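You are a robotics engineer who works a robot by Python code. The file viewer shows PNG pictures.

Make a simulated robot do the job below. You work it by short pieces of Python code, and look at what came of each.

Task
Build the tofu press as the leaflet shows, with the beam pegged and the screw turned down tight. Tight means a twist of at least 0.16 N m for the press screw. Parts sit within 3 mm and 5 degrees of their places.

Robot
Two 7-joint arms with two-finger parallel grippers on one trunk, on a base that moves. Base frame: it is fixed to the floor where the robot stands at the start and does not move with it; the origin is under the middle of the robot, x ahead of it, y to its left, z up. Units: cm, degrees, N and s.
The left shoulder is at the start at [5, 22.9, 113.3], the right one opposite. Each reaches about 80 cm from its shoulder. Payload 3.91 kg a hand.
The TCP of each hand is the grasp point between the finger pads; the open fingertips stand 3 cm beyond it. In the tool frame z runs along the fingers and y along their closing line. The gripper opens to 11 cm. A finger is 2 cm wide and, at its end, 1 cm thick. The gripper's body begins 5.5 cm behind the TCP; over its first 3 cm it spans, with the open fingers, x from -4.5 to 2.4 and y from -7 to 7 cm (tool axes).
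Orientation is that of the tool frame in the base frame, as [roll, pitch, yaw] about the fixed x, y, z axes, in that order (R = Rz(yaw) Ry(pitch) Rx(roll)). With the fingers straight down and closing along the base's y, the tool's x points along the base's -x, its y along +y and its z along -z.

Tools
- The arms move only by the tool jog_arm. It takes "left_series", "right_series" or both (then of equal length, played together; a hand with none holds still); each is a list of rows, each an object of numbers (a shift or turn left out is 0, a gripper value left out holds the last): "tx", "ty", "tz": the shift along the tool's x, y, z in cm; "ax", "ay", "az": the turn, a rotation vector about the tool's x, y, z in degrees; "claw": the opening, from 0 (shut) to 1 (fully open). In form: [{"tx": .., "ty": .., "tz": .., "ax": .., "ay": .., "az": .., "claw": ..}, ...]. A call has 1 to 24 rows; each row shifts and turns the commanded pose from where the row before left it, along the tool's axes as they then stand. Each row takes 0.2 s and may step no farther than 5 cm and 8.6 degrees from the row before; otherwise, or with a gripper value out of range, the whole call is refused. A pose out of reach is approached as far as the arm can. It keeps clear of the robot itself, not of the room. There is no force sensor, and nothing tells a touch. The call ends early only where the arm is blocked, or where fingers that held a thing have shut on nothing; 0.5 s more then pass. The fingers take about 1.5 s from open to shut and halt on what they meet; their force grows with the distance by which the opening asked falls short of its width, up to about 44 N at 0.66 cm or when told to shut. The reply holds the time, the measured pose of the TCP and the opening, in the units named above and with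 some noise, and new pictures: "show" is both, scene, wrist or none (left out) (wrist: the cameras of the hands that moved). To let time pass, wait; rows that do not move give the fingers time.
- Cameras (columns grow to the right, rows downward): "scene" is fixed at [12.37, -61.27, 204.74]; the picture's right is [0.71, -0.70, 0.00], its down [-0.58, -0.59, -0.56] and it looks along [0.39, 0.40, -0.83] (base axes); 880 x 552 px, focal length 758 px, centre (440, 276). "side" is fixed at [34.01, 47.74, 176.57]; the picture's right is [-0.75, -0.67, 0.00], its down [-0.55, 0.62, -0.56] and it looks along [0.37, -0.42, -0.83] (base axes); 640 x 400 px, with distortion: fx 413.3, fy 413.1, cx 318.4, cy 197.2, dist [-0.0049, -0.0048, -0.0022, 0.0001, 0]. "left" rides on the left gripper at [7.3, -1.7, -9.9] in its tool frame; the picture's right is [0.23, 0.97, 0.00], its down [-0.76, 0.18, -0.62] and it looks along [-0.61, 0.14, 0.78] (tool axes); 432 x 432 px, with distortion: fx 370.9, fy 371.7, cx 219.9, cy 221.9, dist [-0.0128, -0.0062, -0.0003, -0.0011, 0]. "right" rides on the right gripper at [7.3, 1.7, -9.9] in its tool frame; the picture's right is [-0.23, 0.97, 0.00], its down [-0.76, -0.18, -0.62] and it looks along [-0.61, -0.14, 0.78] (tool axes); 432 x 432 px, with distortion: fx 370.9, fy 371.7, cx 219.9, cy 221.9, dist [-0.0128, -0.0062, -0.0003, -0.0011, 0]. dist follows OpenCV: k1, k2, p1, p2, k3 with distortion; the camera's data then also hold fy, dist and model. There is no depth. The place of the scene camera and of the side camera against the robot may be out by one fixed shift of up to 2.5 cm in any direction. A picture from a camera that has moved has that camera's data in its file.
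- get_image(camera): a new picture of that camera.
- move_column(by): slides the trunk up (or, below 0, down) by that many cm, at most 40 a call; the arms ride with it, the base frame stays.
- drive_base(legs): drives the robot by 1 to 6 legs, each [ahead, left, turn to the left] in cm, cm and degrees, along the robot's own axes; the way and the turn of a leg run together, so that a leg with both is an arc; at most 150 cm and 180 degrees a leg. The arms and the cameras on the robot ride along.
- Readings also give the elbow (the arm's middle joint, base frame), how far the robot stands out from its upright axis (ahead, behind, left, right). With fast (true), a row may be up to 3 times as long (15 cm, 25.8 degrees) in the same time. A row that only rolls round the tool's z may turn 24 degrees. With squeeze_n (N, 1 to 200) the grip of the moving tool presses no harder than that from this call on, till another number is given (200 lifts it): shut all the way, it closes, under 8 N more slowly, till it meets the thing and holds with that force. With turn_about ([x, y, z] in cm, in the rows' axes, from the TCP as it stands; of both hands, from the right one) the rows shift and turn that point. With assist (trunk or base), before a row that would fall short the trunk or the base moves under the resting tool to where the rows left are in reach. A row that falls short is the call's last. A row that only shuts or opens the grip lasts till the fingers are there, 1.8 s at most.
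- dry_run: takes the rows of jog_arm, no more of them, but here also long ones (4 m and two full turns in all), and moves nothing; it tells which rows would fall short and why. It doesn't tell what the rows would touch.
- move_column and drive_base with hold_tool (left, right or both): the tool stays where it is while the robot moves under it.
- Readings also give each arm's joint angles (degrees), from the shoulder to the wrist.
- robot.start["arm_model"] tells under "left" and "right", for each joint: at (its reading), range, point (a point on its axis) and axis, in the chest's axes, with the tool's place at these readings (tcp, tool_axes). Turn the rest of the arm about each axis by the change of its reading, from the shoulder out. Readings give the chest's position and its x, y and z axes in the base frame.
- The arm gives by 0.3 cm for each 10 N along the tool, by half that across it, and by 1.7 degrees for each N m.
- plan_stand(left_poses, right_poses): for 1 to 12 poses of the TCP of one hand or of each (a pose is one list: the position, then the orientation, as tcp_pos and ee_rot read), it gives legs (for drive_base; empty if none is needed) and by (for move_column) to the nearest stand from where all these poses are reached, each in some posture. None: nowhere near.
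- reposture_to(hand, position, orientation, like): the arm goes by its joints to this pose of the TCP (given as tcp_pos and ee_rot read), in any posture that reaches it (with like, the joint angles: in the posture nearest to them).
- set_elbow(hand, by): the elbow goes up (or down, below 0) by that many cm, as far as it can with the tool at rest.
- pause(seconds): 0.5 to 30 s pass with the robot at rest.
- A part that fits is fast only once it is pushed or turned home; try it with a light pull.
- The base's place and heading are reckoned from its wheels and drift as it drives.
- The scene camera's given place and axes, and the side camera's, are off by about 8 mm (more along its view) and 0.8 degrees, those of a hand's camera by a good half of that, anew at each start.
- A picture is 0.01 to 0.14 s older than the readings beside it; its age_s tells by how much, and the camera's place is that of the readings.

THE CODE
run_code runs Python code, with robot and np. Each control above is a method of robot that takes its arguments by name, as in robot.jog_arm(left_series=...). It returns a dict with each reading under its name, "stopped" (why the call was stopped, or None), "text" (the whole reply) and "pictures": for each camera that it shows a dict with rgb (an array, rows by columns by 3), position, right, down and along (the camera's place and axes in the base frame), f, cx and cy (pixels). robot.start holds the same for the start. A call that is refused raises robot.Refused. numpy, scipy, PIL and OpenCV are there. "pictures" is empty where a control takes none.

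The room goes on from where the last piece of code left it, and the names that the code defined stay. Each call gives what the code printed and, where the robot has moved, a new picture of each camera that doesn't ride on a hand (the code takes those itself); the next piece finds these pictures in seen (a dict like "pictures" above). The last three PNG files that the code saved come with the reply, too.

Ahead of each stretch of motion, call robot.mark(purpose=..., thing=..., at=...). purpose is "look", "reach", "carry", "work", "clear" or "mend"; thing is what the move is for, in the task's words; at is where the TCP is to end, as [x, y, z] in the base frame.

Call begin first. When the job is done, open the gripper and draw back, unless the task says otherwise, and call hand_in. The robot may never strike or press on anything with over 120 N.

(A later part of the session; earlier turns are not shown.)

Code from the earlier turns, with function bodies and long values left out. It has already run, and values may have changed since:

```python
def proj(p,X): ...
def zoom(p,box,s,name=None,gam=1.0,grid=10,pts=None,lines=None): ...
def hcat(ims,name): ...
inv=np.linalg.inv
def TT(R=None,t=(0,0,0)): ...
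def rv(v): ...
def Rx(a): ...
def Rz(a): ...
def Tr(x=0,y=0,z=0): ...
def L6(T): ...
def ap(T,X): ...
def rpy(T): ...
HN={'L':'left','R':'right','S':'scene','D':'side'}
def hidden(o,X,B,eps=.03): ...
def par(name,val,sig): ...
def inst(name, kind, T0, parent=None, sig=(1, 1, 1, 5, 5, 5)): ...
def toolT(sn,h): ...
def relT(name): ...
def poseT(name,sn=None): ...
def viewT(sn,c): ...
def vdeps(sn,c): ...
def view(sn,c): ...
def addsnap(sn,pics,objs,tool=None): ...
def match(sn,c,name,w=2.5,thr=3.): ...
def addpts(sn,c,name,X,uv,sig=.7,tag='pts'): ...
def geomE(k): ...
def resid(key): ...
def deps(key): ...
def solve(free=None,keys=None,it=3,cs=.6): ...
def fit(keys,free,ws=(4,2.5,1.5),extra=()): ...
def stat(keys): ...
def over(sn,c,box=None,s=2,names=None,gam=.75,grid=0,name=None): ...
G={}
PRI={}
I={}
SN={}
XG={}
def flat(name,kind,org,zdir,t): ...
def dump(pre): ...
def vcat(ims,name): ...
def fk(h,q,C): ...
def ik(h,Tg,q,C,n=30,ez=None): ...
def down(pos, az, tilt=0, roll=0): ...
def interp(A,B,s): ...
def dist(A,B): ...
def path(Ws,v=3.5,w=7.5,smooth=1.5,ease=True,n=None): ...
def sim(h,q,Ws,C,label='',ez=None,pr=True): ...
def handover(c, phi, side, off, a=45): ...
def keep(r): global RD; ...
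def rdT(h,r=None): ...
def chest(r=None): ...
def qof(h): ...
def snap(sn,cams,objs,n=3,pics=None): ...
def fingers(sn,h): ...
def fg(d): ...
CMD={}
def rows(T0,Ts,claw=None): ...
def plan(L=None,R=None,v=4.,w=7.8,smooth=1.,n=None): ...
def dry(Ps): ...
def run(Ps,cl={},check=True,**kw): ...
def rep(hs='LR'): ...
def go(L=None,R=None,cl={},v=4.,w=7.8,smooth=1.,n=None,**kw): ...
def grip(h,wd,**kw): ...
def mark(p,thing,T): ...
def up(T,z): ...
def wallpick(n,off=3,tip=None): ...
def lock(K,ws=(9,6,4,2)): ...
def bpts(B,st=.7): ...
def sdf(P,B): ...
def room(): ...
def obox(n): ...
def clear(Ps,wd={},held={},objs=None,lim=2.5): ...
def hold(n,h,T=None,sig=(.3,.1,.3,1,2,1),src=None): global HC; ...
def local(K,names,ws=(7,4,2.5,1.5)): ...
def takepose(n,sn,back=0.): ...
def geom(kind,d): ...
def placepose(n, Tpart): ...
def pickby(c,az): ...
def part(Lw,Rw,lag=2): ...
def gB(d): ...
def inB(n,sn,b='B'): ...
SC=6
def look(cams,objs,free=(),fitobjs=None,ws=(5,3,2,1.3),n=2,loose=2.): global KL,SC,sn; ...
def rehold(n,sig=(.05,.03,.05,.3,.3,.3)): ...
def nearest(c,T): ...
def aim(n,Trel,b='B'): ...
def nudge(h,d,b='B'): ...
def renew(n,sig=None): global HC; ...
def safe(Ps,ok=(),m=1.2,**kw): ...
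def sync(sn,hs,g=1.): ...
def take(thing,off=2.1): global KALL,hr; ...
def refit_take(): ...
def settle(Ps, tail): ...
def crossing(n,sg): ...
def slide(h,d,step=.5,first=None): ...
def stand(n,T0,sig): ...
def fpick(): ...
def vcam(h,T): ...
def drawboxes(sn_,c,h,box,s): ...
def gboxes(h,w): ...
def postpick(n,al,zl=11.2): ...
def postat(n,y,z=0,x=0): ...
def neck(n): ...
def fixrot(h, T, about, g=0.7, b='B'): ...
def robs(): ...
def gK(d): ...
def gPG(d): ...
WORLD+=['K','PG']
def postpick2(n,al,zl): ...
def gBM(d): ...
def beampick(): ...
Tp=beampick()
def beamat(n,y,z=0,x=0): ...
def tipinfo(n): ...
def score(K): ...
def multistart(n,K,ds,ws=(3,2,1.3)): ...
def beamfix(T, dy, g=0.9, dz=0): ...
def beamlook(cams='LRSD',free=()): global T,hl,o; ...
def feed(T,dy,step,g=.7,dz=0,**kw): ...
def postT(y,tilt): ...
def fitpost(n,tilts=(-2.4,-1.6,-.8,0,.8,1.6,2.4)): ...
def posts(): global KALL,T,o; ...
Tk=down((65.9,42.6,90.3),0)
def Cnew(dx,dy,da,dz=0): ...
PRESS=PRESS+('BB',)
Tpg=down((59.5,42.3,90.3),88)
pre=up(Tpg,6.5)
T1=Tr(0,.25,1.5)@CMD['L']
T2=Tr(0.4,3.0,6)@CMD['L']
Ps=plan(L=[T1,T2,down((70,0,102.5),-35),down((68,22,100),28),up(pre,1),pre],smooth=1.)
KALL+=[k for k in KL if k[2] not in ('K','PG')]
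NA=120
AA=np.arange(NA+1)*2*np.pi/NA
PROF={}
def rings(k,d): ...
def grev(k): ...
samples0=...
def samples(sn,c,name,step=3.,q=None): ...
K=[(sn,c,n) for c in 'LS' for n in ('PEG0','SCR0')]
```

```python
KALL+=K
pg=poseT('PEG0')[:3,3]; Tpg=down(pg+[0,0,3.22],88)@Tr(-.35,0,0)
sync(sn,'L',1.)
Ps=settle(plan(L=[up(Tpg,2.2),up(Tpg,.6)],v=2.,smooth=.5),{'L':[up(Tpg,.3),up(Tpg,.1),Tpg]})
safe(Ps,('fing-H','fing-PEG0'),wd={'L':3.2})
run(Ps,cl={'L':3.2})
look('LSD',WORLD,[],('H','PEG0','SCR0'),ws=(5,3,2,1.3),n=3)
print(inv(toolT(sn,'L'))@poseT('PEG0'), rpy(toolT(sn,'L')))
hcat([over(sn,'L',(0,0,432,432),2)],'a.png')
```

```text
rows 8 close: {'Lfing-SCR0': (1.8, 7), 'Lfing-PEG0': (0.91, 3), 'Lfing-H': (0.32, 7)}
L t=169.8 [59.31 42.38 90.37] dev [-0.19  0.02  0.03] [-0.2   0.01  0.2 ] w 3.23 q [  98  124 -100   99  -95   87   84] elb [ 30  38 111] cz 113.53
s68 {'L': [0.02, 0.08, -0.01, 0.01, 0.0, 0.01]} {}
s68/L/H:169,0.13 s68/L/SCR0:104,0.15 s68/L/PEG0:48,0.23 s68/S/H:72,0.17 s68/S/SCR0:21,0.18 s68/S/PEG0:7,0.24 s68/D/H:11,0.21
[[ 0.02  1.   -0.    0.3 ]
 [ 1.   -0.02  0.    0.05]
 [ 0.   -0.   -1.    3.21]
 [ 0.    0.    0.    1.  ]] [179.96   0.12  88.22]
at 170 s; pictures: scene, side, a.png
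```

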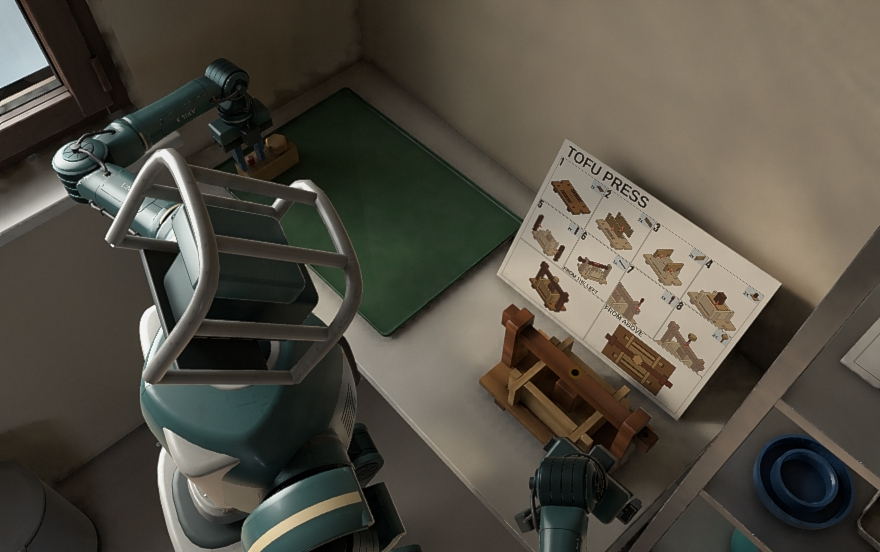

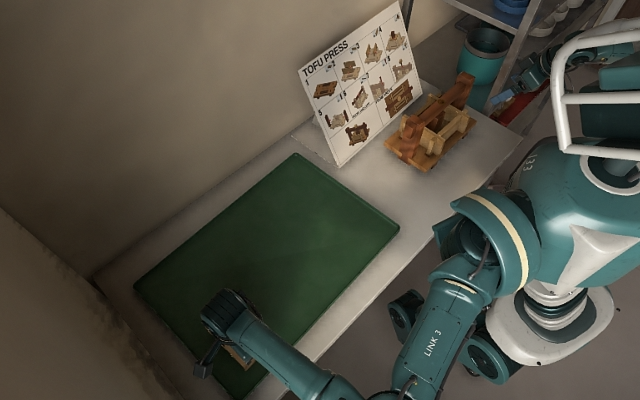

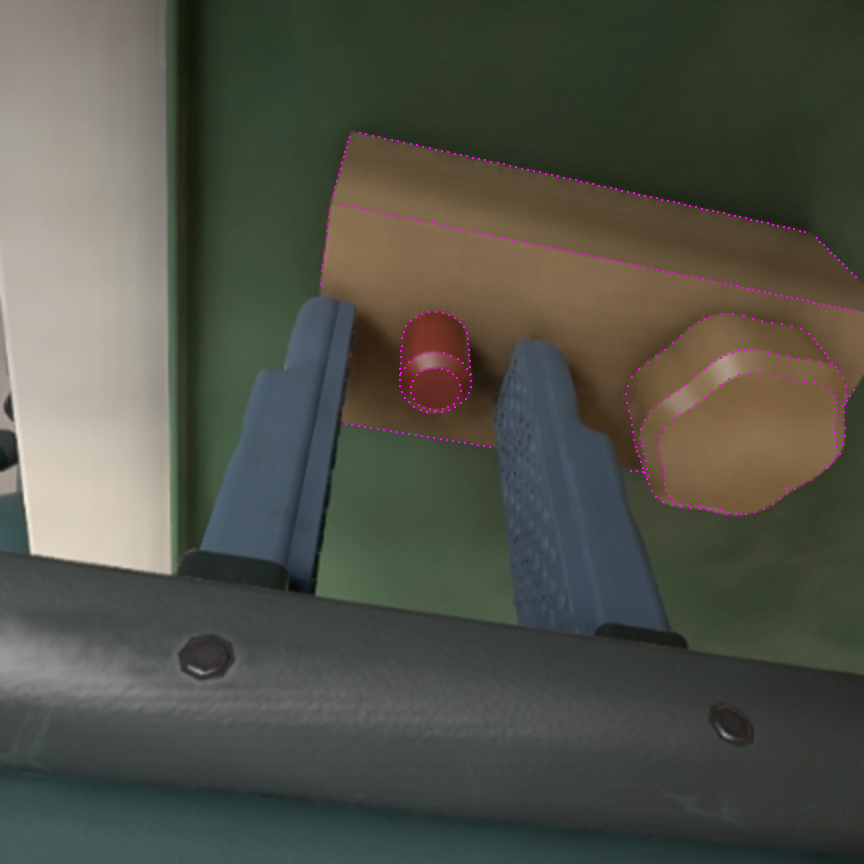

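```python
KALL+=KL
fit([k for k in KL+K if k[2]!='H'],['p:PEG0','p:SCR0','d:PEG','d:SCR'],(1.5,1.2)); print(G['d:PEG'],G['d:SCR'],relT('SCR0')[:3,3],rpy(poseT('SCR0')))
grip('L',0,squeeze_n=200)
hp=hold('PEG0','L',T=toolT(sn,'L'),sig=(.1,.05,.05,.5,1,0))
WORLD.remove('PEG0')
Bw=poseT('B'); hole=ap(poseT('BB'),[13.83,0,2.4]); Tho=down(hole+[0,0,3.21],88)@Tr(-.3,0,0)
mark('carry','peg',Tho)
run({'L':[up(CMD['L'],z) for z in (.2,.6,1.2,2,2.9,3.9,5,6,6.8,7.2)]})
renew('H',(.1,.1,.02,.1,.1,1))
look('LSD',WORLD+[hp],[hp,'H'],('H',hp,'SCR0'),ws=(3,2,1.3),n=5)
print(relT(hp))
hcat([over(sn,'L',(120,60,330,280),4),zoom(view(sn,'S'),(212,115,304,185),12,None,.6,0)],'a.png')
```

```text
[0.7  1.79 0.21 0.39 3.   0.3  0.2 ] [2.11 1.71 0.31 0.6  4.2  0.3  0.4  0.1 ] [3.03 0.   4.85] [-0.04 -0.01 -0.48]
L t=170.6 [59.33 42.36 90.37] dev [-0.17  0.    0.03] [0.21 0.29 0.3 ] w 1.23 q [  98  124 -100   99  -95   87   84] elb [ 30  38 111] cz 113.53
L t=173.0 [59.44 42.33 97.47] dev [-0.06 -0.03 -0.07] [0.21 0.19 0.3 ] w 1.22 q [ 96 123 -86 100 -92  99  85] elb [ 30  38 112] cz 113.5
s69 {'L': [0.05, 0.02, -0.09, 0.01, 0.0, -0.0]} {'PEG0_L77': [0.02, -0.07, 0.01, 0.1, 0.88, 0.0], 'H': [0.0, 0.01, 0.0, -0.0, -0.04, 0.11]}
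s69/L/H:178,0.14 s69/L/SCR0:80,0.12 s69/L/PEG0_L77:34,0.24 s69/S/H:92,0.09 s69/S/SCR0:20,0.07 s69/S/PEG0_L77:6,0.18 s69/D/H:17,0.10
[[ 0.02  1.   -0.02  0.32]
 [ 1.   -0.02  0.   -0.02]
 [ 0.   -0.02 -1.    3.22]
 [ 0.    0.    0.    1.  ]]
at 173 s; pictures: scene, side, a.png
```

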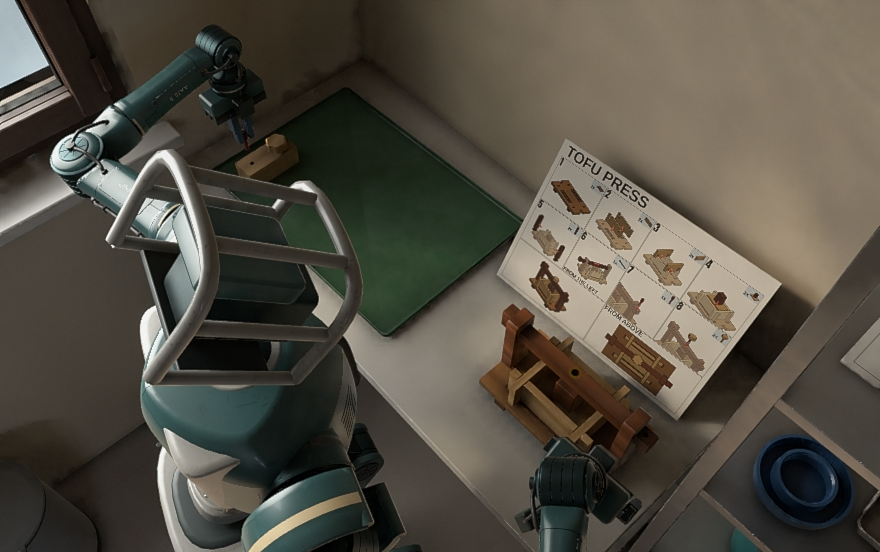

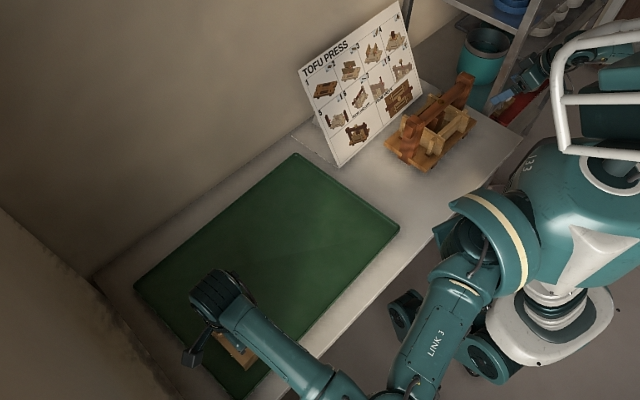

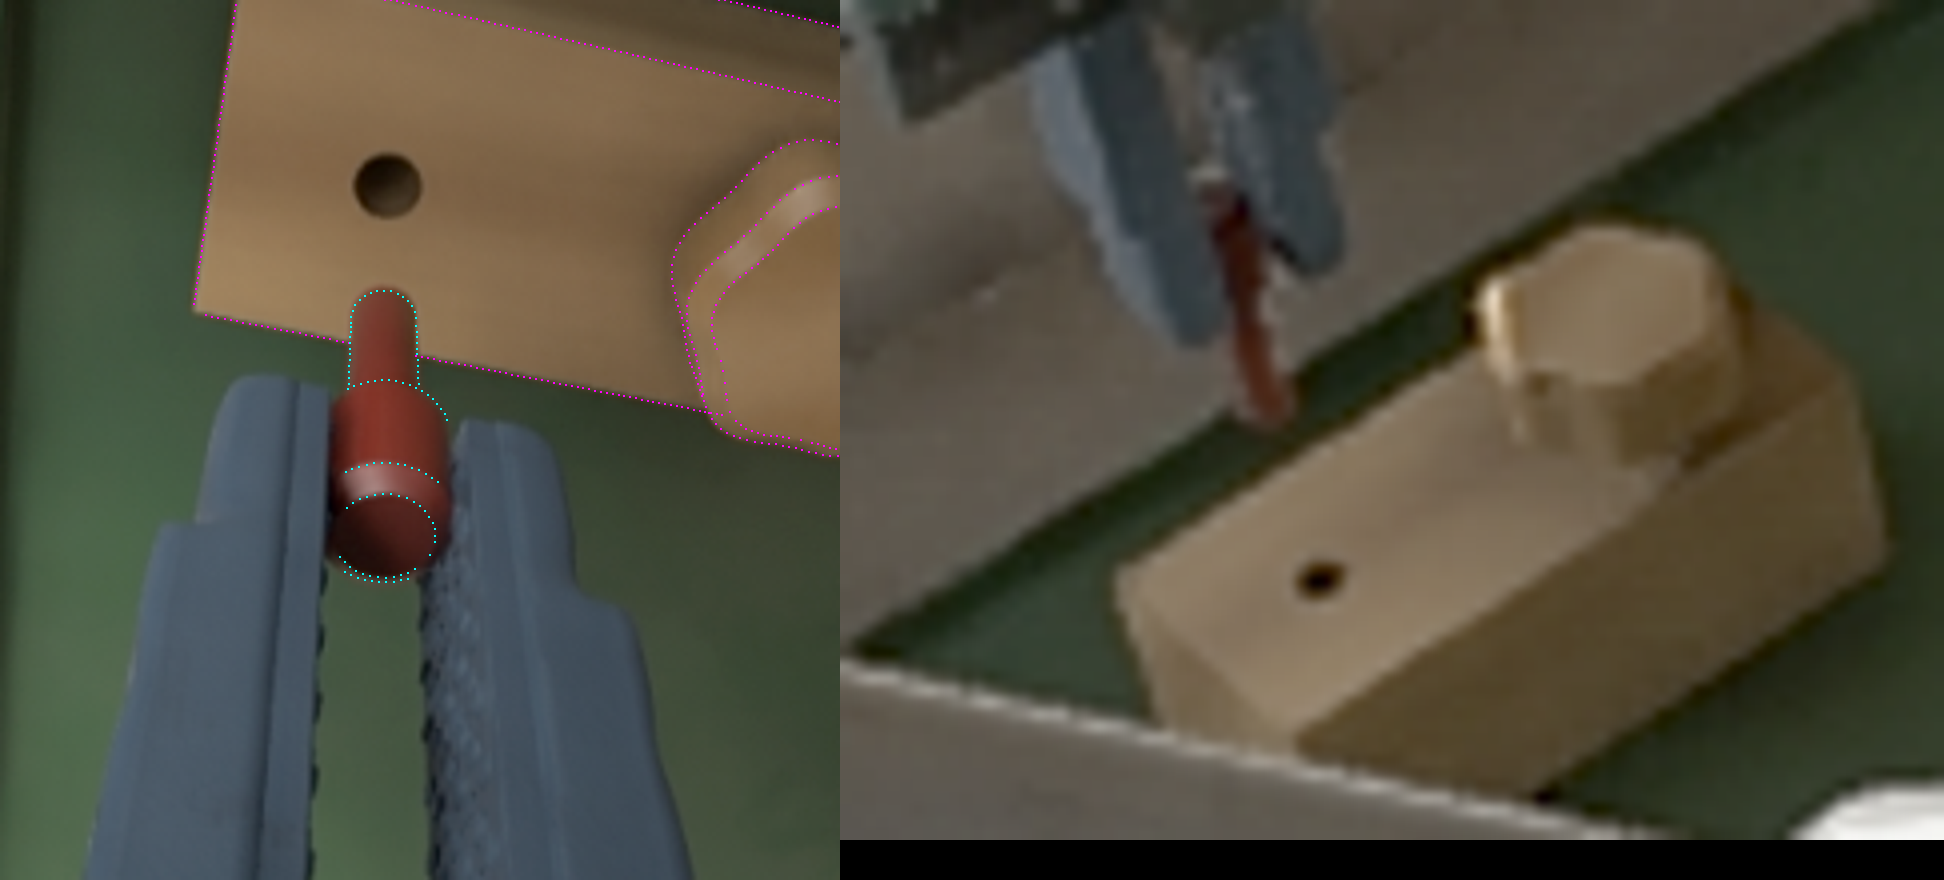

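```python
KALL+=KL
C=chest()
for leg in ((2,-11,0),(2,-10,0),(2.5,-11,0),(1,-9,-6)):
    d=rv([0,0,-20.1])@np.array([leg[0],leg[1],0]); C2=Cnew(d[0],d[1],leg[2]); print(leg,d)
    q,e,P=ik('R',CMD['R'],qof('R'),C2,60); print(' R',q.round(),round(e,2),P[3].round(),np.linalg.norm(P[5]-P[1]))
    q=sim('L',qof('L'),[down((64,0,103),88),down((65,-20,108),88),up(Tho,7),Tho],C2,'hole')
    q=sim('L',q,[up(Tho,5),down((66,-20,105),88),down((68,10,100),88),up(Tk,6)@Rz(-90),Tk@Rz(-90)],C2,'screw')
```

```text
(2, -11, 0) [ -1.9  -11.02   0.  ]
 R [ 110.   54. -102.  137. -108.   71. -112.] 0.0 [ 27. -75. 120.] 25.880617268909134
L hole      err 0.0 marg   0 minj6  83 [ 108  -15 -112   48  -59   83  166] elb [ 56 -22 122] wr [ 64 -51 119]
L screw     err 0.0 marg   0 minj6  79 [ 138  104 -125   52 -106   93   61] elb [ 41  26 108] wr [ 66  43 109]
(2, -10, 0) [ -1.56 -10.08   0.  ]
 R [ 110.   57. -102.  138. -107.   70. -115.] 0.0 [ 26. -75. 120.] 25.698338360971533
L hole      err 0.0 marg   0 minj6  82 [ 107  -17 -113   45  -58   83  165] elb [ 56 -22 121] wr [ 64 -51 119]
L screw     err 0.0 marg   0 minj6  78 [ 140  107 -123   57 -109   96   63] elb [ 40  27 107] wr [ 66  43 109]
(2.5, -11, 0) [ -1.43 -11.19   0.  ]
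 R [ 110.   55. -102.  138. -108.   71. -112.] 0.0 [ 27. -75. 120.] 25.396574772958395
L hole      err 0.0 marg   0 minj6  81 [ 109  -15 -114   50  -57   81  167] elb [ 57 -22 122] wr [ 64 -51 119]
L screw     err 0.0 marg   0 minj6  78 [ 142  106 -124   53 -110   95   60] elb [ 41  26 107] wr [ 66  43 109]
(1, -9, -6) [-2.15 -8.8   0.  ]
 R [ 109.   50. -102.  131. -106.   67. -120.] 0.0 [ 23. -73. 120.] 28.954313964112877
L hole      err 0.0 marg   0 minj6  78 [ 111  -12 -120   50  -52   80  167] elb [ 57 -22 123] wr [ 64 -51 119]
L screw     err 0.0 marg   0 minj6  74 [ 129  114 -108   60 -113   98   63] elb [ 40  27 106] wr [ 66  43 109]
at 173 s; pictures: none, as the robot has not moved
```

```python
r=keep(robot.drive_base(legs=[[1,-10,-6]],hold_tool='right')); print(r['text'])
CMD['L']=rdT('L'); CMD['R']=rdT('R')
def rebase():
    global SC,sn,KL; SC+=1; sn='s%d'%SC
    KL=snap(sn,'LRSD',WORLD+[hp],4)
    KR=[k for k in KL if k[1]=='R' and k[2] in PRESS]; KH=[k for k in KL if k[1]=='L' and k[2] in ('H','SCR0')]
    for h in 'LR': PRI['v:%s:%s'%(sn,h)][1][:]=[1,1,1,1,1,1]
    fit(KR,['v:%s:R'%sn],(14,10,7,4,2.5,1.5)); print(stat(KR),G['v:%s:R'%sn])
    return KR
KR=rebase(); robs(); D=toolT(sn,'R')@inv(SN[sn]['tool']['R']); print(L6(D), toolT(sn,'R')[:3,3]-SN[sn]['tool']['R'][:3,3])
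hcat([over(sn,'L',(0,0,432,432),2),over(sn,'R',(0,0,432,432),2)],'a.png')
```

```text
t: 175.7
left_tcp_pos: [62.02, 28.67, 97.47]
left_ee_rot: [179.9, -0.1, 82.3]
left_width: 1.22
left_joint angles: [95.7, 123.2, -86.3, 99.6, -91.6, 98.7, 84.5]
left_elbow: [32.35, 27.68, 112.18]
right_tcp_pos: [52.58, -50.04, 100.95]
right_ee_rot: [-179.8, 31.0, 179.8]
right_width: 10.97
right_joint angles: [109.4, 47.2, -102.5, 129.4, -105.8, 66.5, -118.6]
right_elbow: [23.62, -73.07, 120.43]
trunk travel left (down, up): [-35.3, 15.0]
robot x, y, heading: [19.45, -21.82, -26.1]
stands out: [47.2, 29.5, 72.9, 50.7]
chest position: [19.39, -21.58, 113.33]
chest axes: [[0.898, -0.44, -0.0001], [0.44, 0.898, -0.0003], [0.0003, 0.0002, 1.0]]
s70/R/B:48,0.29 s70/R/W1:52,0.14 s70/R/W2:107,0.22 s70/R/W3:95,0.15 s70/R/PR:118,0.17 s70/R/BB:133,0.15 [-0.02  0.03 -0.04 -0.09  0.07 -0.22]
right hand in board frame [-11.8  -13.68  15.7 ] [-179.82   30.87 -177.76]
[-0.33 -0.24  0.08 -0.04  0.07  0.23] [-0.    0.03  0.05]
at 176 s; pictures: scene, side, a.png
```

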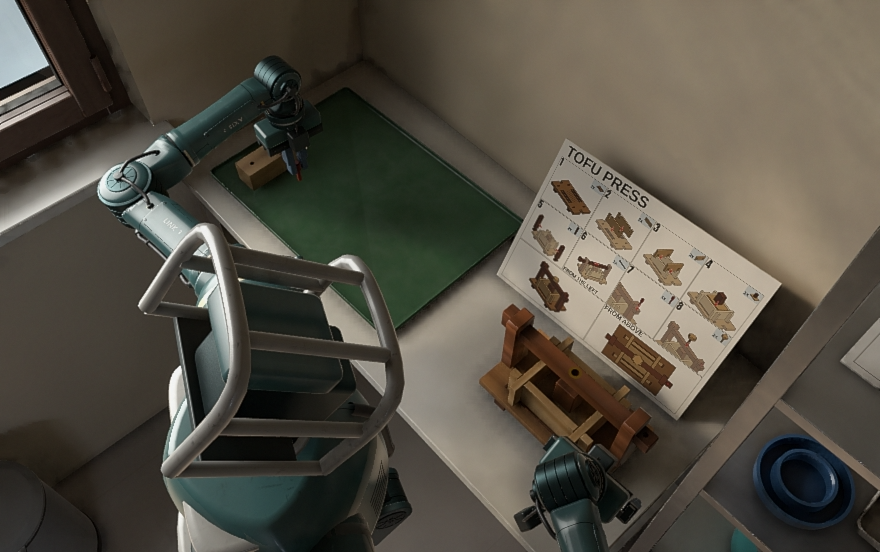

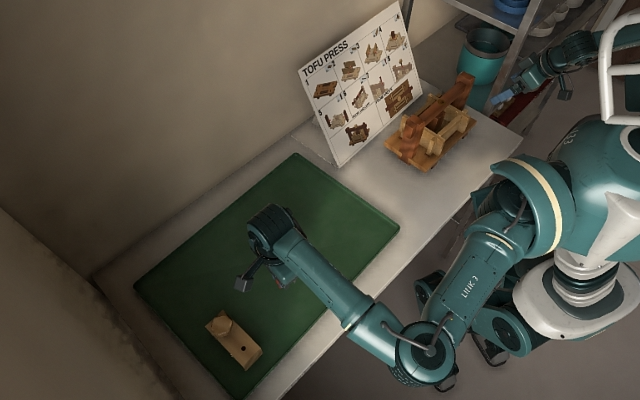

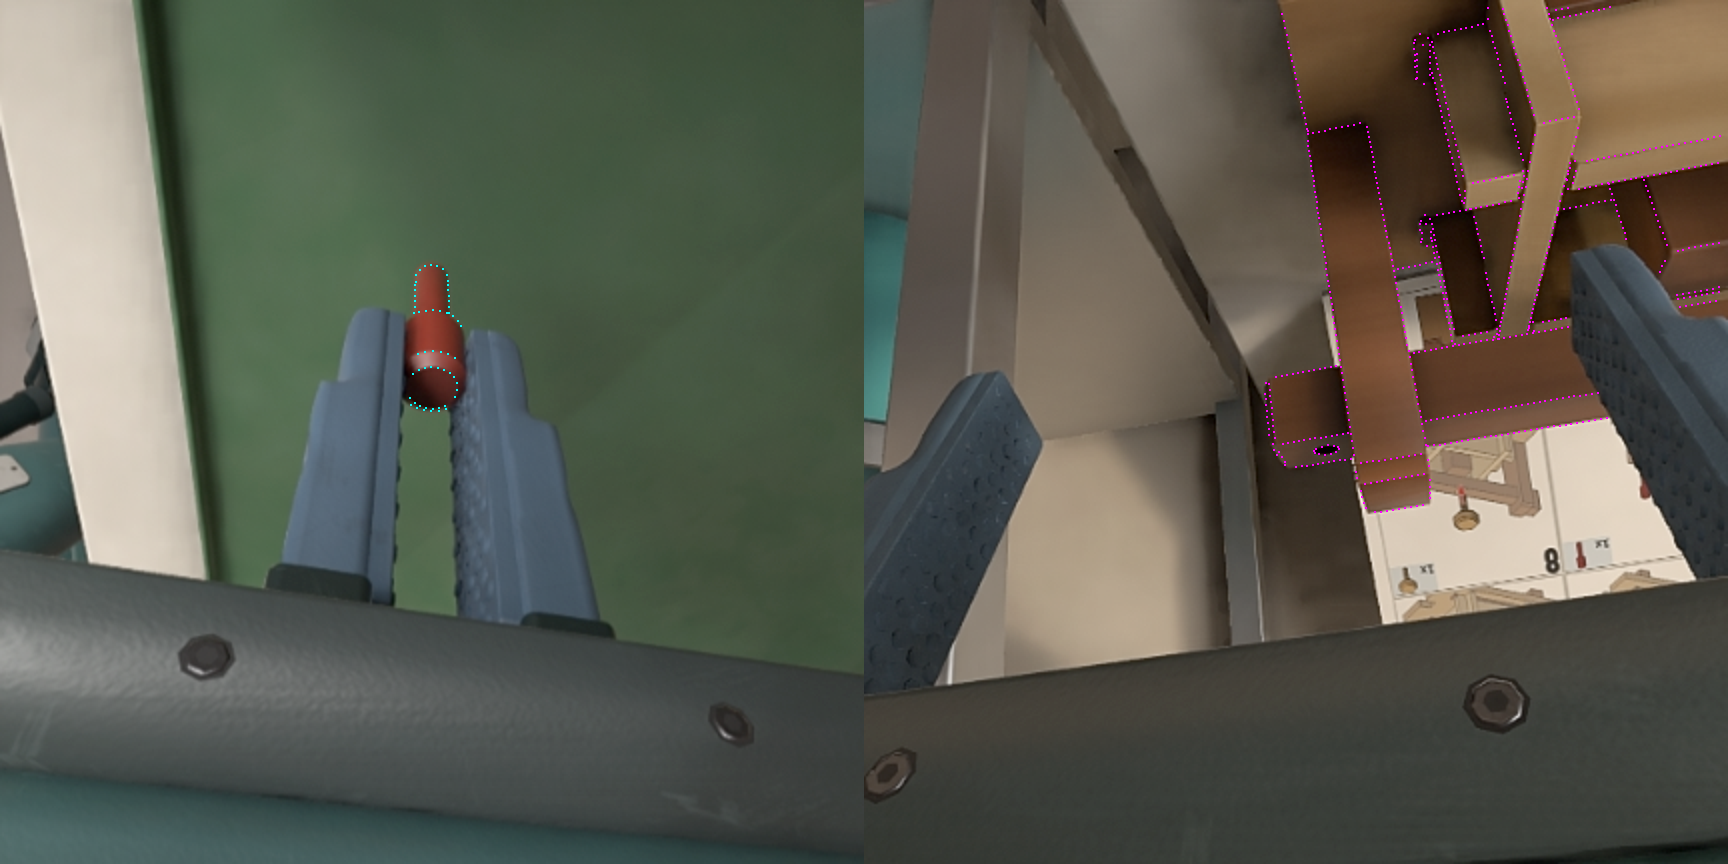

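```python
VS=[.06,.06,.05,.12,.12,.2]
for h in 'LR': PRI['v:%s:%s'%(sn,h)][1][:]=VS
KALL+=[k for k in KL if k[2]==hp and k[1]=='L']+KR
pre=up(Tho,5.7)
Ps=settle(plan(L=[down((66,0,103.5),85),down((65.5,-20,107.5),88),up(Tho,7.3),up(pre,.3)]),{'L':[pre]})
safe(Ps,('held-PR',),held={'L':hp}); print(dry(Ps))
q=qof('L')
for T_ in Ps['L'][::4]+[Tho]: q=sim('L',q,[T_],chest(),'')
```

```text
rows 24 close: {'Lheld-PR': (0.97, 23)}
every row is in reach
L           err 0.0 marg  16 minj6  99 [ 96 123 -86 101 -91  99  86] elb [ 32  28 112] wr [ 62  28 117]
L           err 0.0 marg  11 minj6  99 [ 97 111 -82 118 -86 104 117] elb [ 39  27 113] wr [ 64  13 120]
L           err 0.0 marg   9 minj6 104 [ 98  86 -79 121 -79 106 148] elb [ 51  23 114] wr [ 66  -2 123]
L           err 0.0 marg   0 minj6 103 [106  57 -85 113 -74 103 172] elb [ 61  11 119] wr [ 66 -17 126]
L           err 0.0 marg   0 minj6  81 [ 127   25 -116   93  -57   81  172] elb [ 60  -3 130] wr [ 65 -33 126]
L           err 0.0 marg   0 minj6  81 [ 117   -5 -113   55  -54   87  167] elb [ 57 -19 126] wr [ 64 -48 126]
L           err 0.0 marg   5 minj6  81 [ 109   -9 -116   50  -57   81  167] elb [ 57 -22 122] wr [ 64 -51 119]
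at 176 s; pictures: scene, side
```

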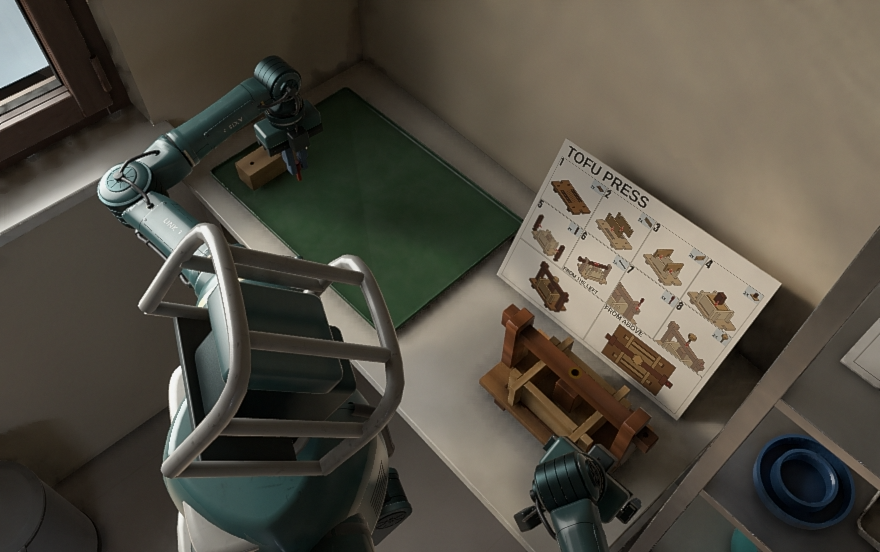

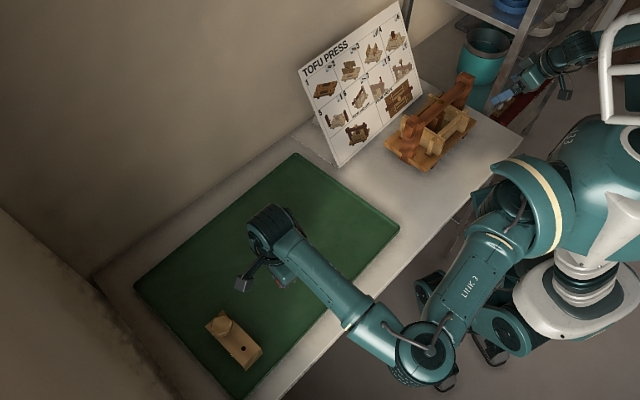

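```python
Ps=settle(plan(L=[down((65,0,103.5),70),down((65,-20,107.5),62),down((64.7,-36,107.5),66),up(Tho,7.3)@Rz(4),up(pre,.3)]),{'L':[pre]})
safe(Ps,('held-PR',),held={'L':hp})
q=qof('L')
for T_ in Ps['L'][3::4]+[Tho]: q=sim('L',q,[T_],chest(),'')
print(dry(settle(Ps,{'L':[Tho]})))
run(Ps)
def peglook(free=(),cams='LRSD',sig=(.03,.02,.03,.3,.7,0),ws=(7,4,2.5,1.5,1.2)):
    global hp,Tp,KALL
    hp=rehold(hp,sig); look(cams,WORLD+[hp],[hp]+list(free),PRESS+(hp,),ws=ws,n=4); peginfo()
def peginfo():
    global Tp,HO
    Bi=inv(poseT('B')); Tp=Bi@poseT(hp,sn); HO=ap(Bi@poseT('BB'),[G['d:BM'][6],0,G['d:BM'][1]]); L_=G['d:PEG'][4]
    print('hole',HO,'tip-hole',ap(Tp,[0,0,-L_])-HO,'head-hole',Tp[:3,3]-HO,'tilt',np.degrees(Tp[:2,2]),'in hand',relT(hp)[:3,3],np.degrees(relT(hp)[:2,2]))
    Tl=Bi@toolT(sn,'L'); print('tool',Tl[:3,3],rpy(Tl),'finger edge y',ap(Tl,[[1,-1.6,2.9],[1,1.6,2.9]])[:,1],'post face',ap(relT('PR'),[0,0,15.5])[1]-G['d:P'][1]/2)
peglook()
hcat([over(sn,'L',(100,20,330,250),4),over(sn,'R',(150,160,330,340),5)],'a.png')
```

```text
rows 24 close: {'Lheld-PR': (0.97, 23)}
L           err 0.0 marg  12 minj6  99 [ 96 116 -83 115 -87 103 103] elb [ 36  28 112] wr [ 63  17 119]
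L           err 0.0 marg   9 minj6 103 [ 98  94 -79 123 -80 106 128] elb [ 48  25 114] wr [ 65   2 122]
L           err 0.0 marg   9 minj6 106 [100  63 -78 118 -76 106 147] elb [ 60  14 116] wr [ 65 -14 125]
L           err 0.0 marg   9 minj6 104 [101  34 -81  99 -78 104 158] elb [ 64  -1 119] wr [ 65 -30 126]
L           err 0.0 marg   7 minj6 101 [102   4 -84  65 -82 101 165] elb [ 61 -16 120] wr [ 64 -45 126]
L           err 0.0 marg   3 minj6  99 [102  -8 -86  46 -83  99 169] elb [ 58 -22 120] wr [ 64 -51 125]
L           err 0.0 marg   1 minj6  94 [ 96  -7 -89  50 -86  94 171] elb [ 59 -22 117] wr [ 64 -51 119]
every row is in reach
L t=180.8 [ 64.08 -51.21 105.75] dev [-0.25 -0.19  0.12] [ 0.2  -0.01 -0.2 ] w 1.22 q [104  -9 -92  45 -77  97 169] elb [ 57 -22 121] cz 113.24
s71 {'L': [0.15, 0.04, -0.05, -0.09, 0.05, -0.08], 'R': [-0.02, 0.05, -0.03, -0.05, 0.03, -0.2]} {'PEG0_L80': [-0.01, -0.01, 0.0, 0.09, -0.04, 0.0]}
s71/L/B:64,0.25 s71/L/W1:8,0.32 s71/L/PR:91,0.45 s71/L/BB:132,0.15 s71/L/PEG0_L80:32,0.16 s71/R/B:48,0.32 s71/R/W1:51,0.12 s71/R/W2:106,0.22 s71/R/W3:96,0.19 s71/R/PR:117,0.20 s71/R/BB:126,0.13 s71/R/PEG0_L80:20,0.19 s71/S/B:164,0.13 s71/S/W1:74,0.16 s71/S/W2:94,0.27 s71/S/W3:70,0.20 s71/S/W4:79,0.22 s71/S/PR:65,0.23 s71/S/PL:82,0.19 s71/S/BB:226,0.19 s71/D/B:67,0.19 s71/D/W1:34,0.25 s71/D/W2:37,0.16 s71/D/W3:17,0.16 s71/D/W4:44,0.13 s71/D/PL:72,0.20 s71/D/BB:64,0.17
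hole [ -0.06 -13.93  11.44] tip-hole [-0.24  0.01  2.88] head-hole [-0.23 -0.06  5.88] tilt [ 0.19 -1.25] in hand [ 0.31 -0.02  3.23] [-0.95  0.23]
tool [ -0.27 -14.32  20.54] [179.96  -0.3   89.98] finger edge y [-13.3  -13.31] post face -12.952666083081509
at 181 s; pictures: scene, side, a.png
```

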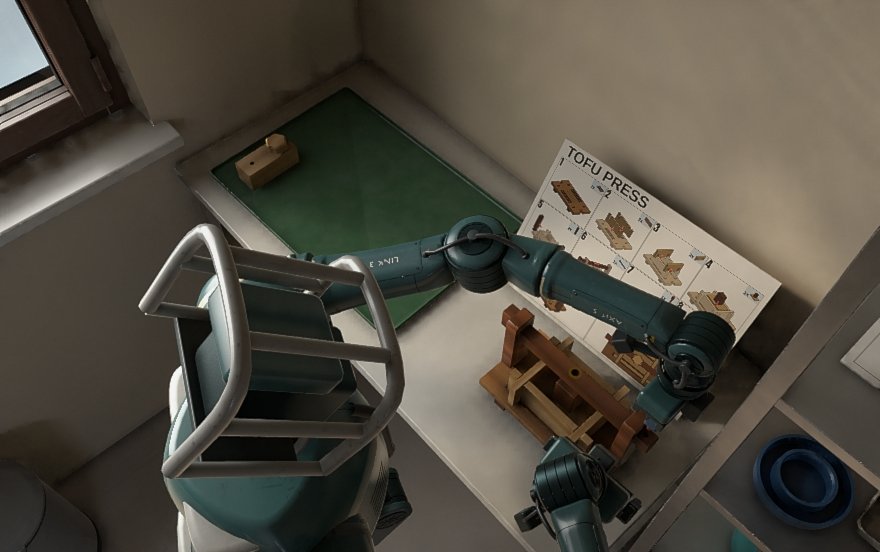

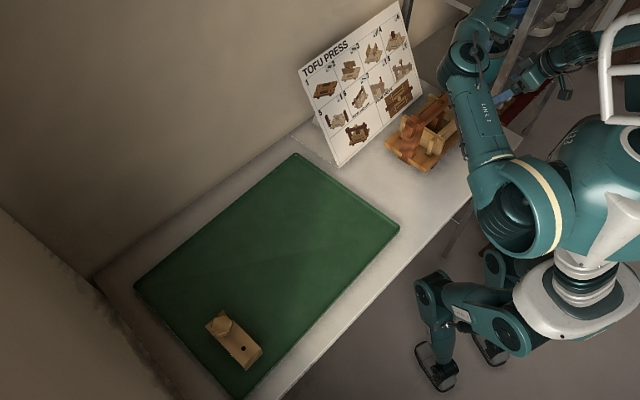

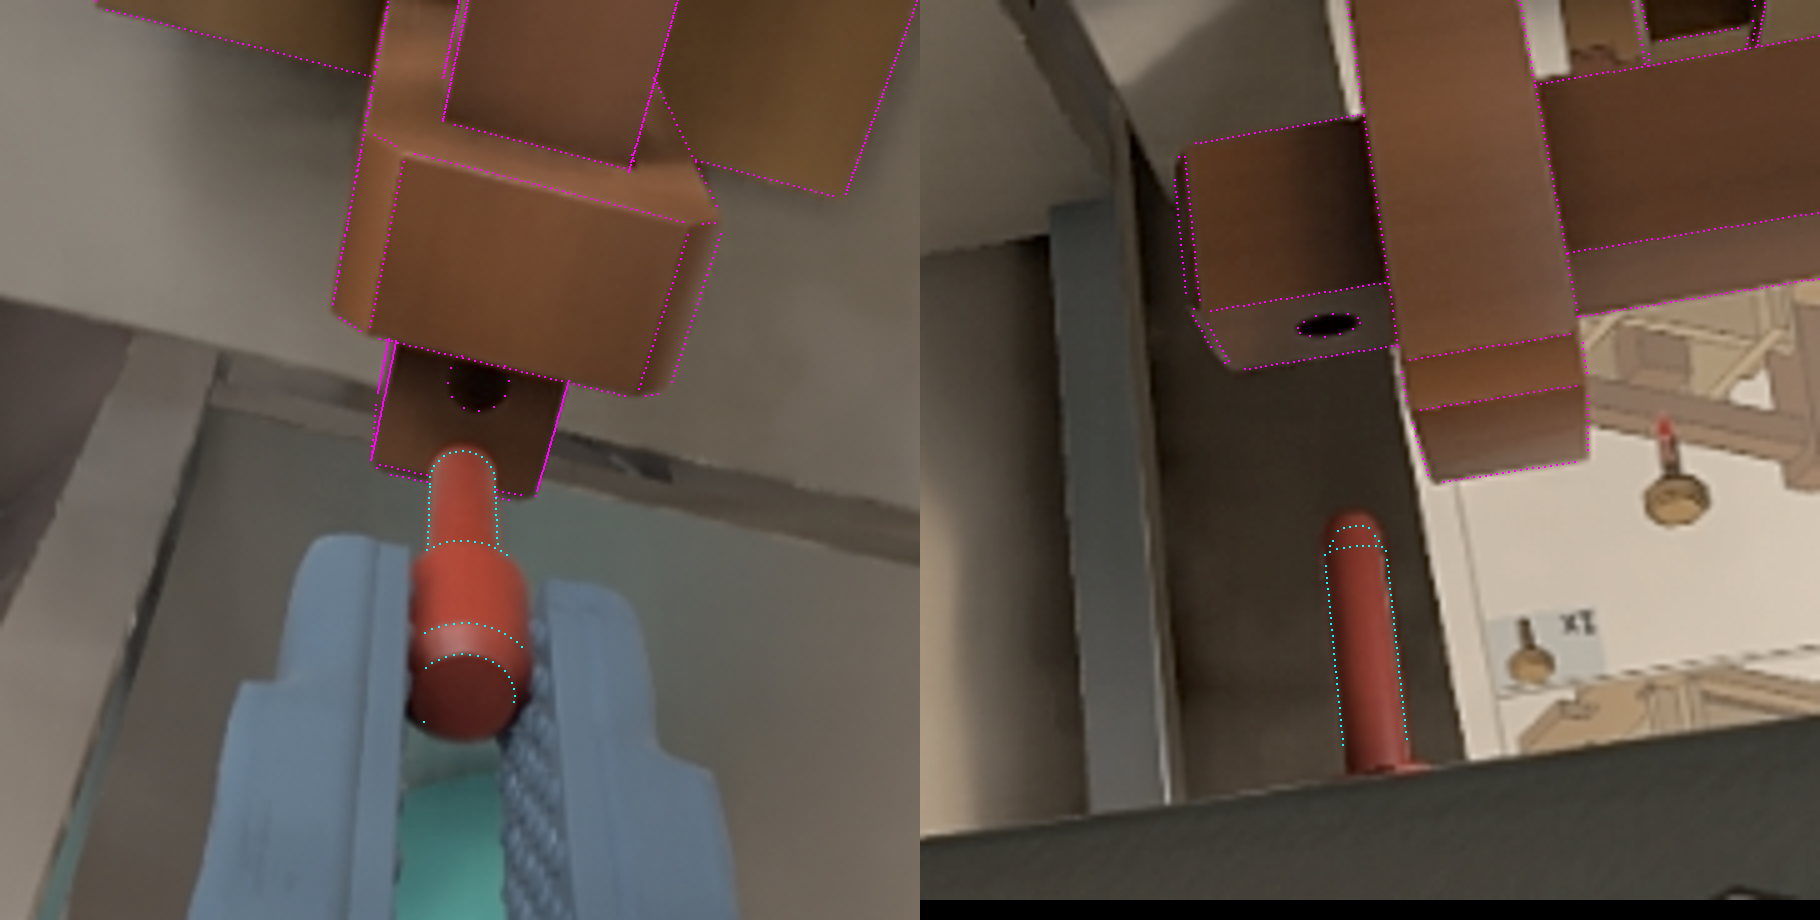

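```python
par('d:PEG',[.7,1.8,.21,.39,3.2,.35,.22],[0,0,0,.03,.3,.15,.1])
stand(hp,Tr(.31,-.02,3.23)@Rx(180),(.05,.03,.04,.5,1,0))
K=[k for k in KL if k[2]==hp]
fit(KL,['p:'+hp,'d:PEG','v:%s:L'%sn,'v:%s:R'%sn],(3,2,1.5,1.2)); print(G['d:PEG'],stat(K)); peginfo()
hcat([over(sn,'L',(170,80,270,220),6),over(sn,'R',(190,200,290,330),7)],'a.png')
```

```text
[0.7  1.8  0.21 0.39 3.14 0.29 0.23] s71/L/PEG0_L80:30,0.17 s71/R/PEG0_L80:24,0.18
hole [ -0.06 -13.93  11.44] tip-hole [-0.23 -0.02  2.73] head-hole [-0.23 -0.07  5.88] tilt [ 0.1  -0.83] in hand [ 0.31 -0.02  3.21] [-0.5   0.14]
tool [ -0.26 -14.33  20.52] [179.95  -0.33  89.98] finger edge y [-13.31 -13.31] post face -12.952666083081509
at 181 s; pictures: a.png
```

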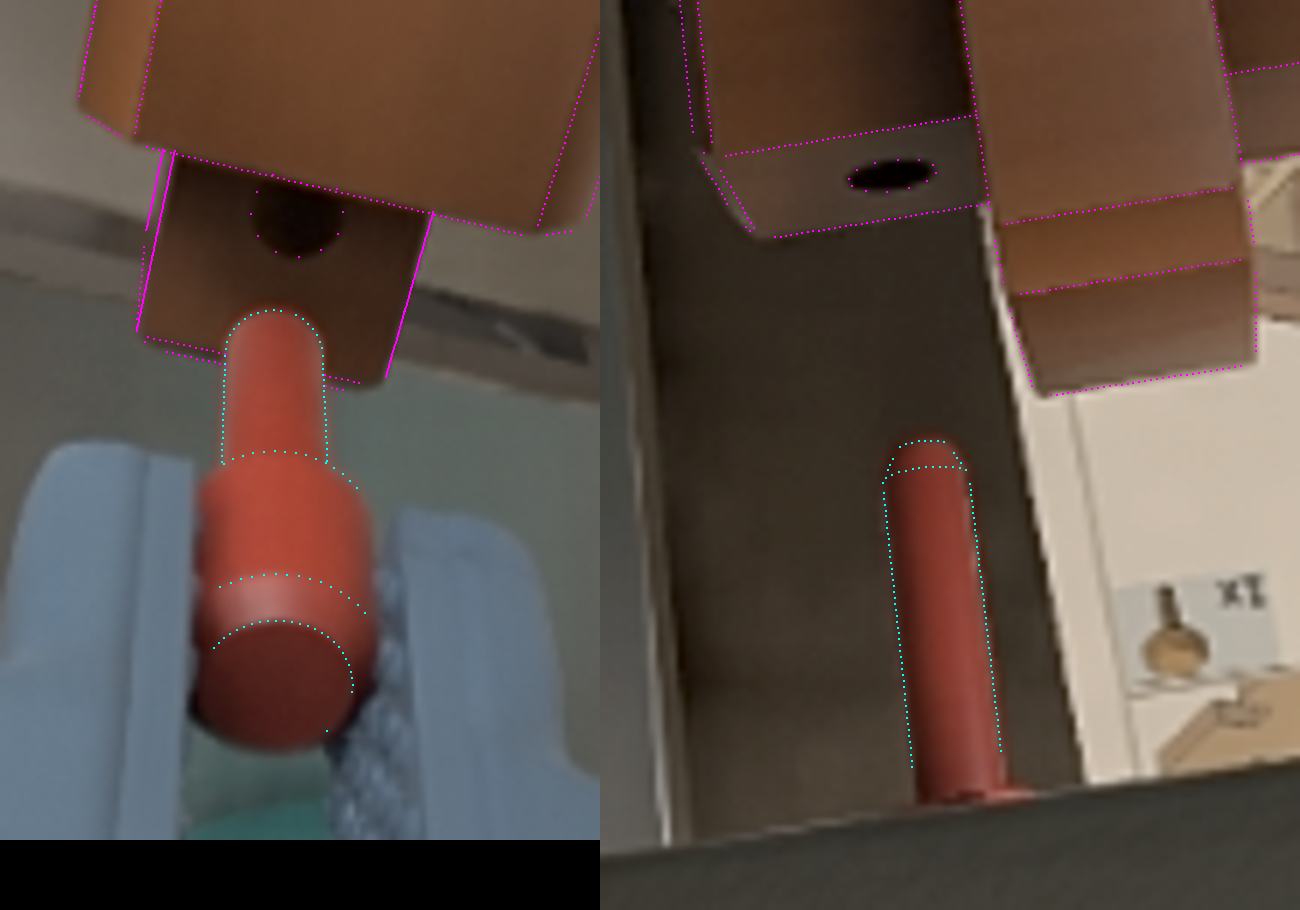

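```python
par('d:PEG',G['d:PEG'].copy(),0)
def pegmove(z,step,g=1.,gr=.8,yaw=0):
    # tip to height z over the hole's mouth, centred and upright
    Bw=poseT('B'); tip=ap(Tp,[0,0,-G['d:PEG'][4]]); a=Tp[:3,2]; piv=tip if tip[2]>HO[2] else tip+a*(HO[2]-tip[2])/a[2]
    Rm=TT(rv(gr*np.degrees(np.cross(a,[0,0,1]))+[0,0,yaw])); e=(HO-piv)*[g,g,0]; dz=HO[2]+z-tip[2]
    T1=Bw@Tr(*(piv+e))@Rm@Tr(*-piv)@inv(Bw)@CMD['L']; n=int(np.ceil(abs(dz)/step)); m=max(1,n//2)
    return [up(interp(CMD['L'],T1,min(1,(i+1)/m)),dz*(i+1)/n) for i in range(n)]
run({'L':pegmove(.35,.4,g=.8,yaw=-1.5)}); peglook(ws=(3,2,1.5,1.2))
hcat([over(sn,'L',(170,80,270,220),6),over(sn,'R',(190,200,290,330),7)],'a.png')
```

```text
L t=182.3 [ 64.18 -51.22 103.39] dev [-0.32 -0.28  0.14] [ 0.06 -0.02 -0.1 ] w 1.22 q [102  -7 -92  49 -78  94 168] elb [ 58 -22 119] cz 113.24
s72 {'L': [0.14, 0.14, 0.02, -0.05, 0.08, -0.09], 'R': [-0.01, 0.04, -0.04, -0.07, 0.03, -0.19]} {'PEG0_L81': [-0.0, 0.0, -0.0, 0.0, -0.08, 0.0]}
s72/L/B:73,0.36 s72/L/W1:13,0.17 s72/L/PR:124,0.31 s72/L/BB:58,0.21 s72/L/PEG0_L81:28,0.14 s72/R/B:46,0.24 s72/R/W1:52,0.14 s72/R/W2:106,0.23 s72/R/W3:94,0.16 s72/R/PR:117,0.12 s72/R/BB:121,0.13 s72/R/PEG0_L81:26,0.31 s72/S/B:157,0.11 s72/S/W1:75,0.15 s72/S/W2:94,0.26 s72/S/W3:70,0.21 s72/S/W4:79,0.23 s72/S/PR:50,0.18 s72/S/PL:82,0.19 s72/S/BB:222,0.21 s72/D/B:64,0.16 s72/D/W1:34,0.25 s72/D/W2:31,0.13 s72/D/W3:13,0.18 s72/D/W4:44,0.12 s72/D/PL:72,0.17 s72/D/BB:55,0.18
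hole [ -0.06 -13.93  11.44] tip-hole [0.02 0.02 0.32] head-hole [0.03 0.02 3.47] tilt [0.12 0.02] in hand [ 0.31 -0.02  3.21] [-0.42  0.14]
tool [ -0.02 -14.2   18.12] [179.98   0.44  88.66] finger edge y [-13.18 -13.26] post face -12.952666083081509
at 182 s; pictures: scene, side, a.png
```

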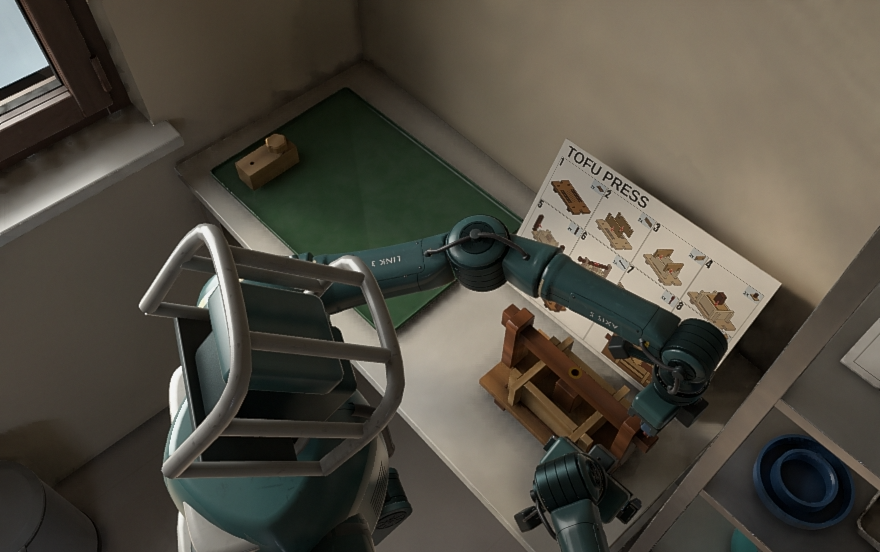

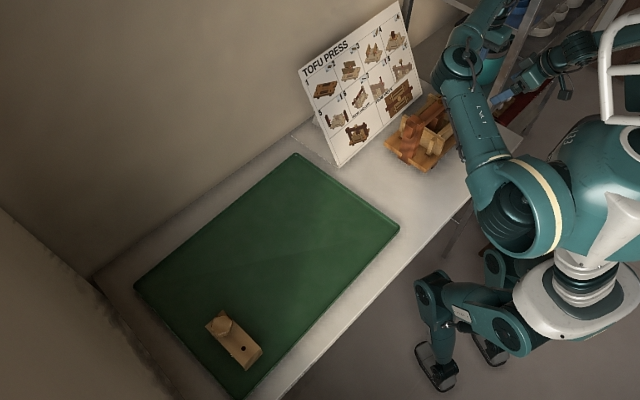

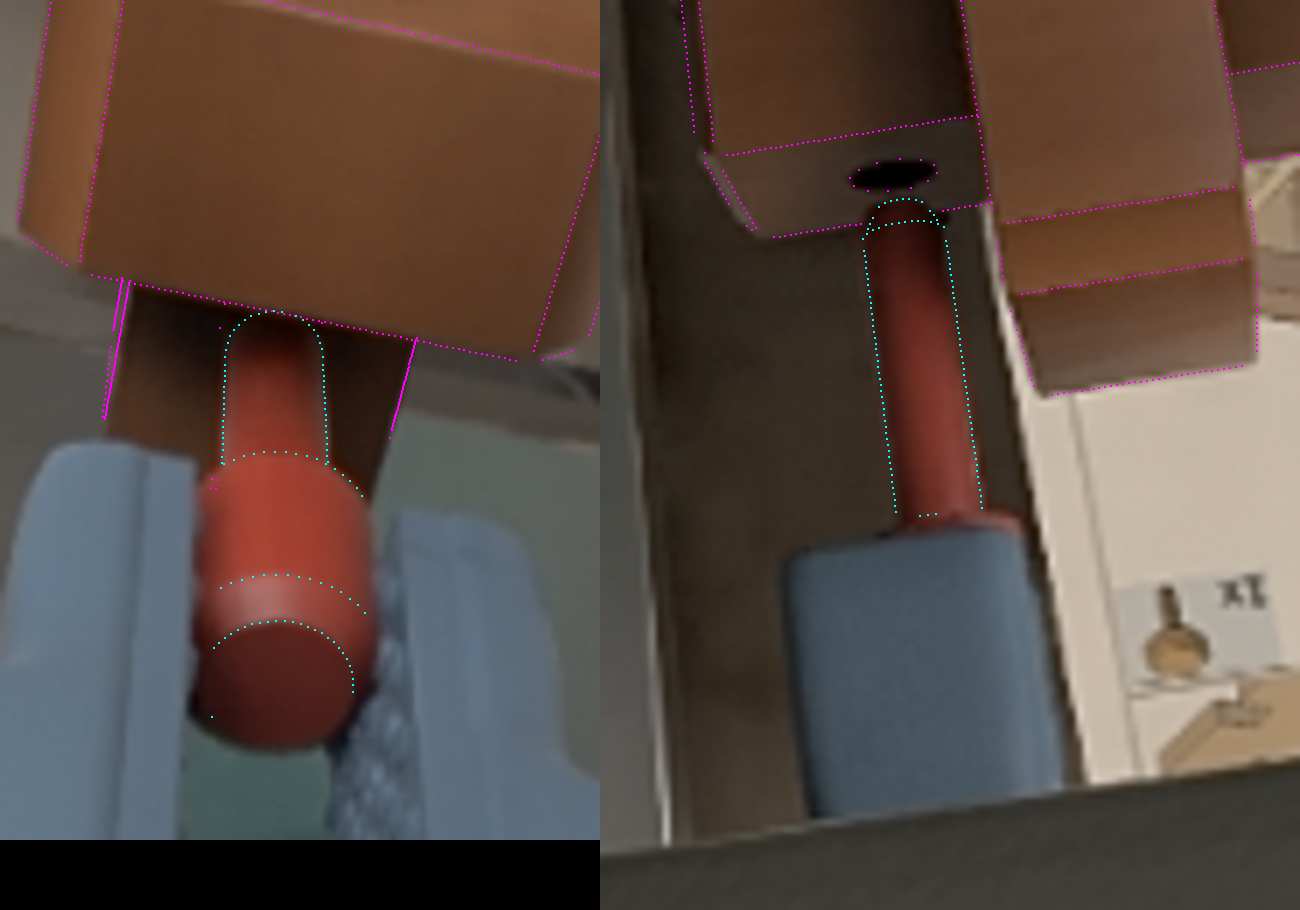

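```python
run({'L':pegmove(-1.6,.25,g=.8)}); peglook(ws=(3,2,1.5,1.2))
hcat([over(sn,'L',(170,80,270,220),6),over(sn,'R',(190,170,290,300),7)],'a.png')
```

```text
L t=184.3 [ 64.2  -51.03 101.54] dev [-0.27 -0.07  0.21] [ 0.05  0.08 -0.1 ] w 1.22 q [100  -6 -93  50 -79  92 169] elb [ 59 -21 118] cz 113.24
s73 {'L': [0.09, 0.1, 0.01, 0.06, 0.03, -0.22], 'R': [-0.03, 0.05, -0.04, -0.02, 0.05, -0.23]} {'PEG0_L82': [-0.01, 0.0, -0.0, 0.02, -0.2, 0.0]}
s73/L/B:90,0.19 s73/L/W1:20,0.28 s73/L/PR:134,0.34 s73/L/BB:107,0.18 s73/L/PEG0_L82:21,0.09 s73/R/B:47,0.28 s73/R/W1:54,0.14 s73/R/W2:107,0.25 s73/R/W3:94,0.20 s73/R/PR:117,0.17 s73/R/BB:121,0.13 s73/R/PEG0_L82:8,0.20 s73/S/B:160,0.15 s73/S/W1:73,0.16 s73/S/W2:92,0.26 s73/S/W3:70,0.20 s73/S/W4:79,0.19 s73/S/PR:45,0.15 s73/S/PL:81,0.19 s73/S/BB:218,0.20 s73/D/B:67,0.16 s73/D/W1:30,0.25 s73/D/W2:28,0.14 s73/D/W3:9,0.10 s73/D/W4:43,0.11 s73/D/PL:72,0.15 s73/D/BB:52,0.21
hole [ -0.06 -13.93  11.44] tip-hole [-0.04  0.02 -1.52] head-hole [-0.03  0.03  1.62] tilt [0.17 0.26] in hand [ 0.3  -0.02  3.21] [-0.22  0.16]
tool [ -0.08 -14.18  16.27] [-180.      0.49   88.83] finger edge y [-13.17 -13.24] post face -12.952666083081509
at 184 s; pictures: scene, side, a.png
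```

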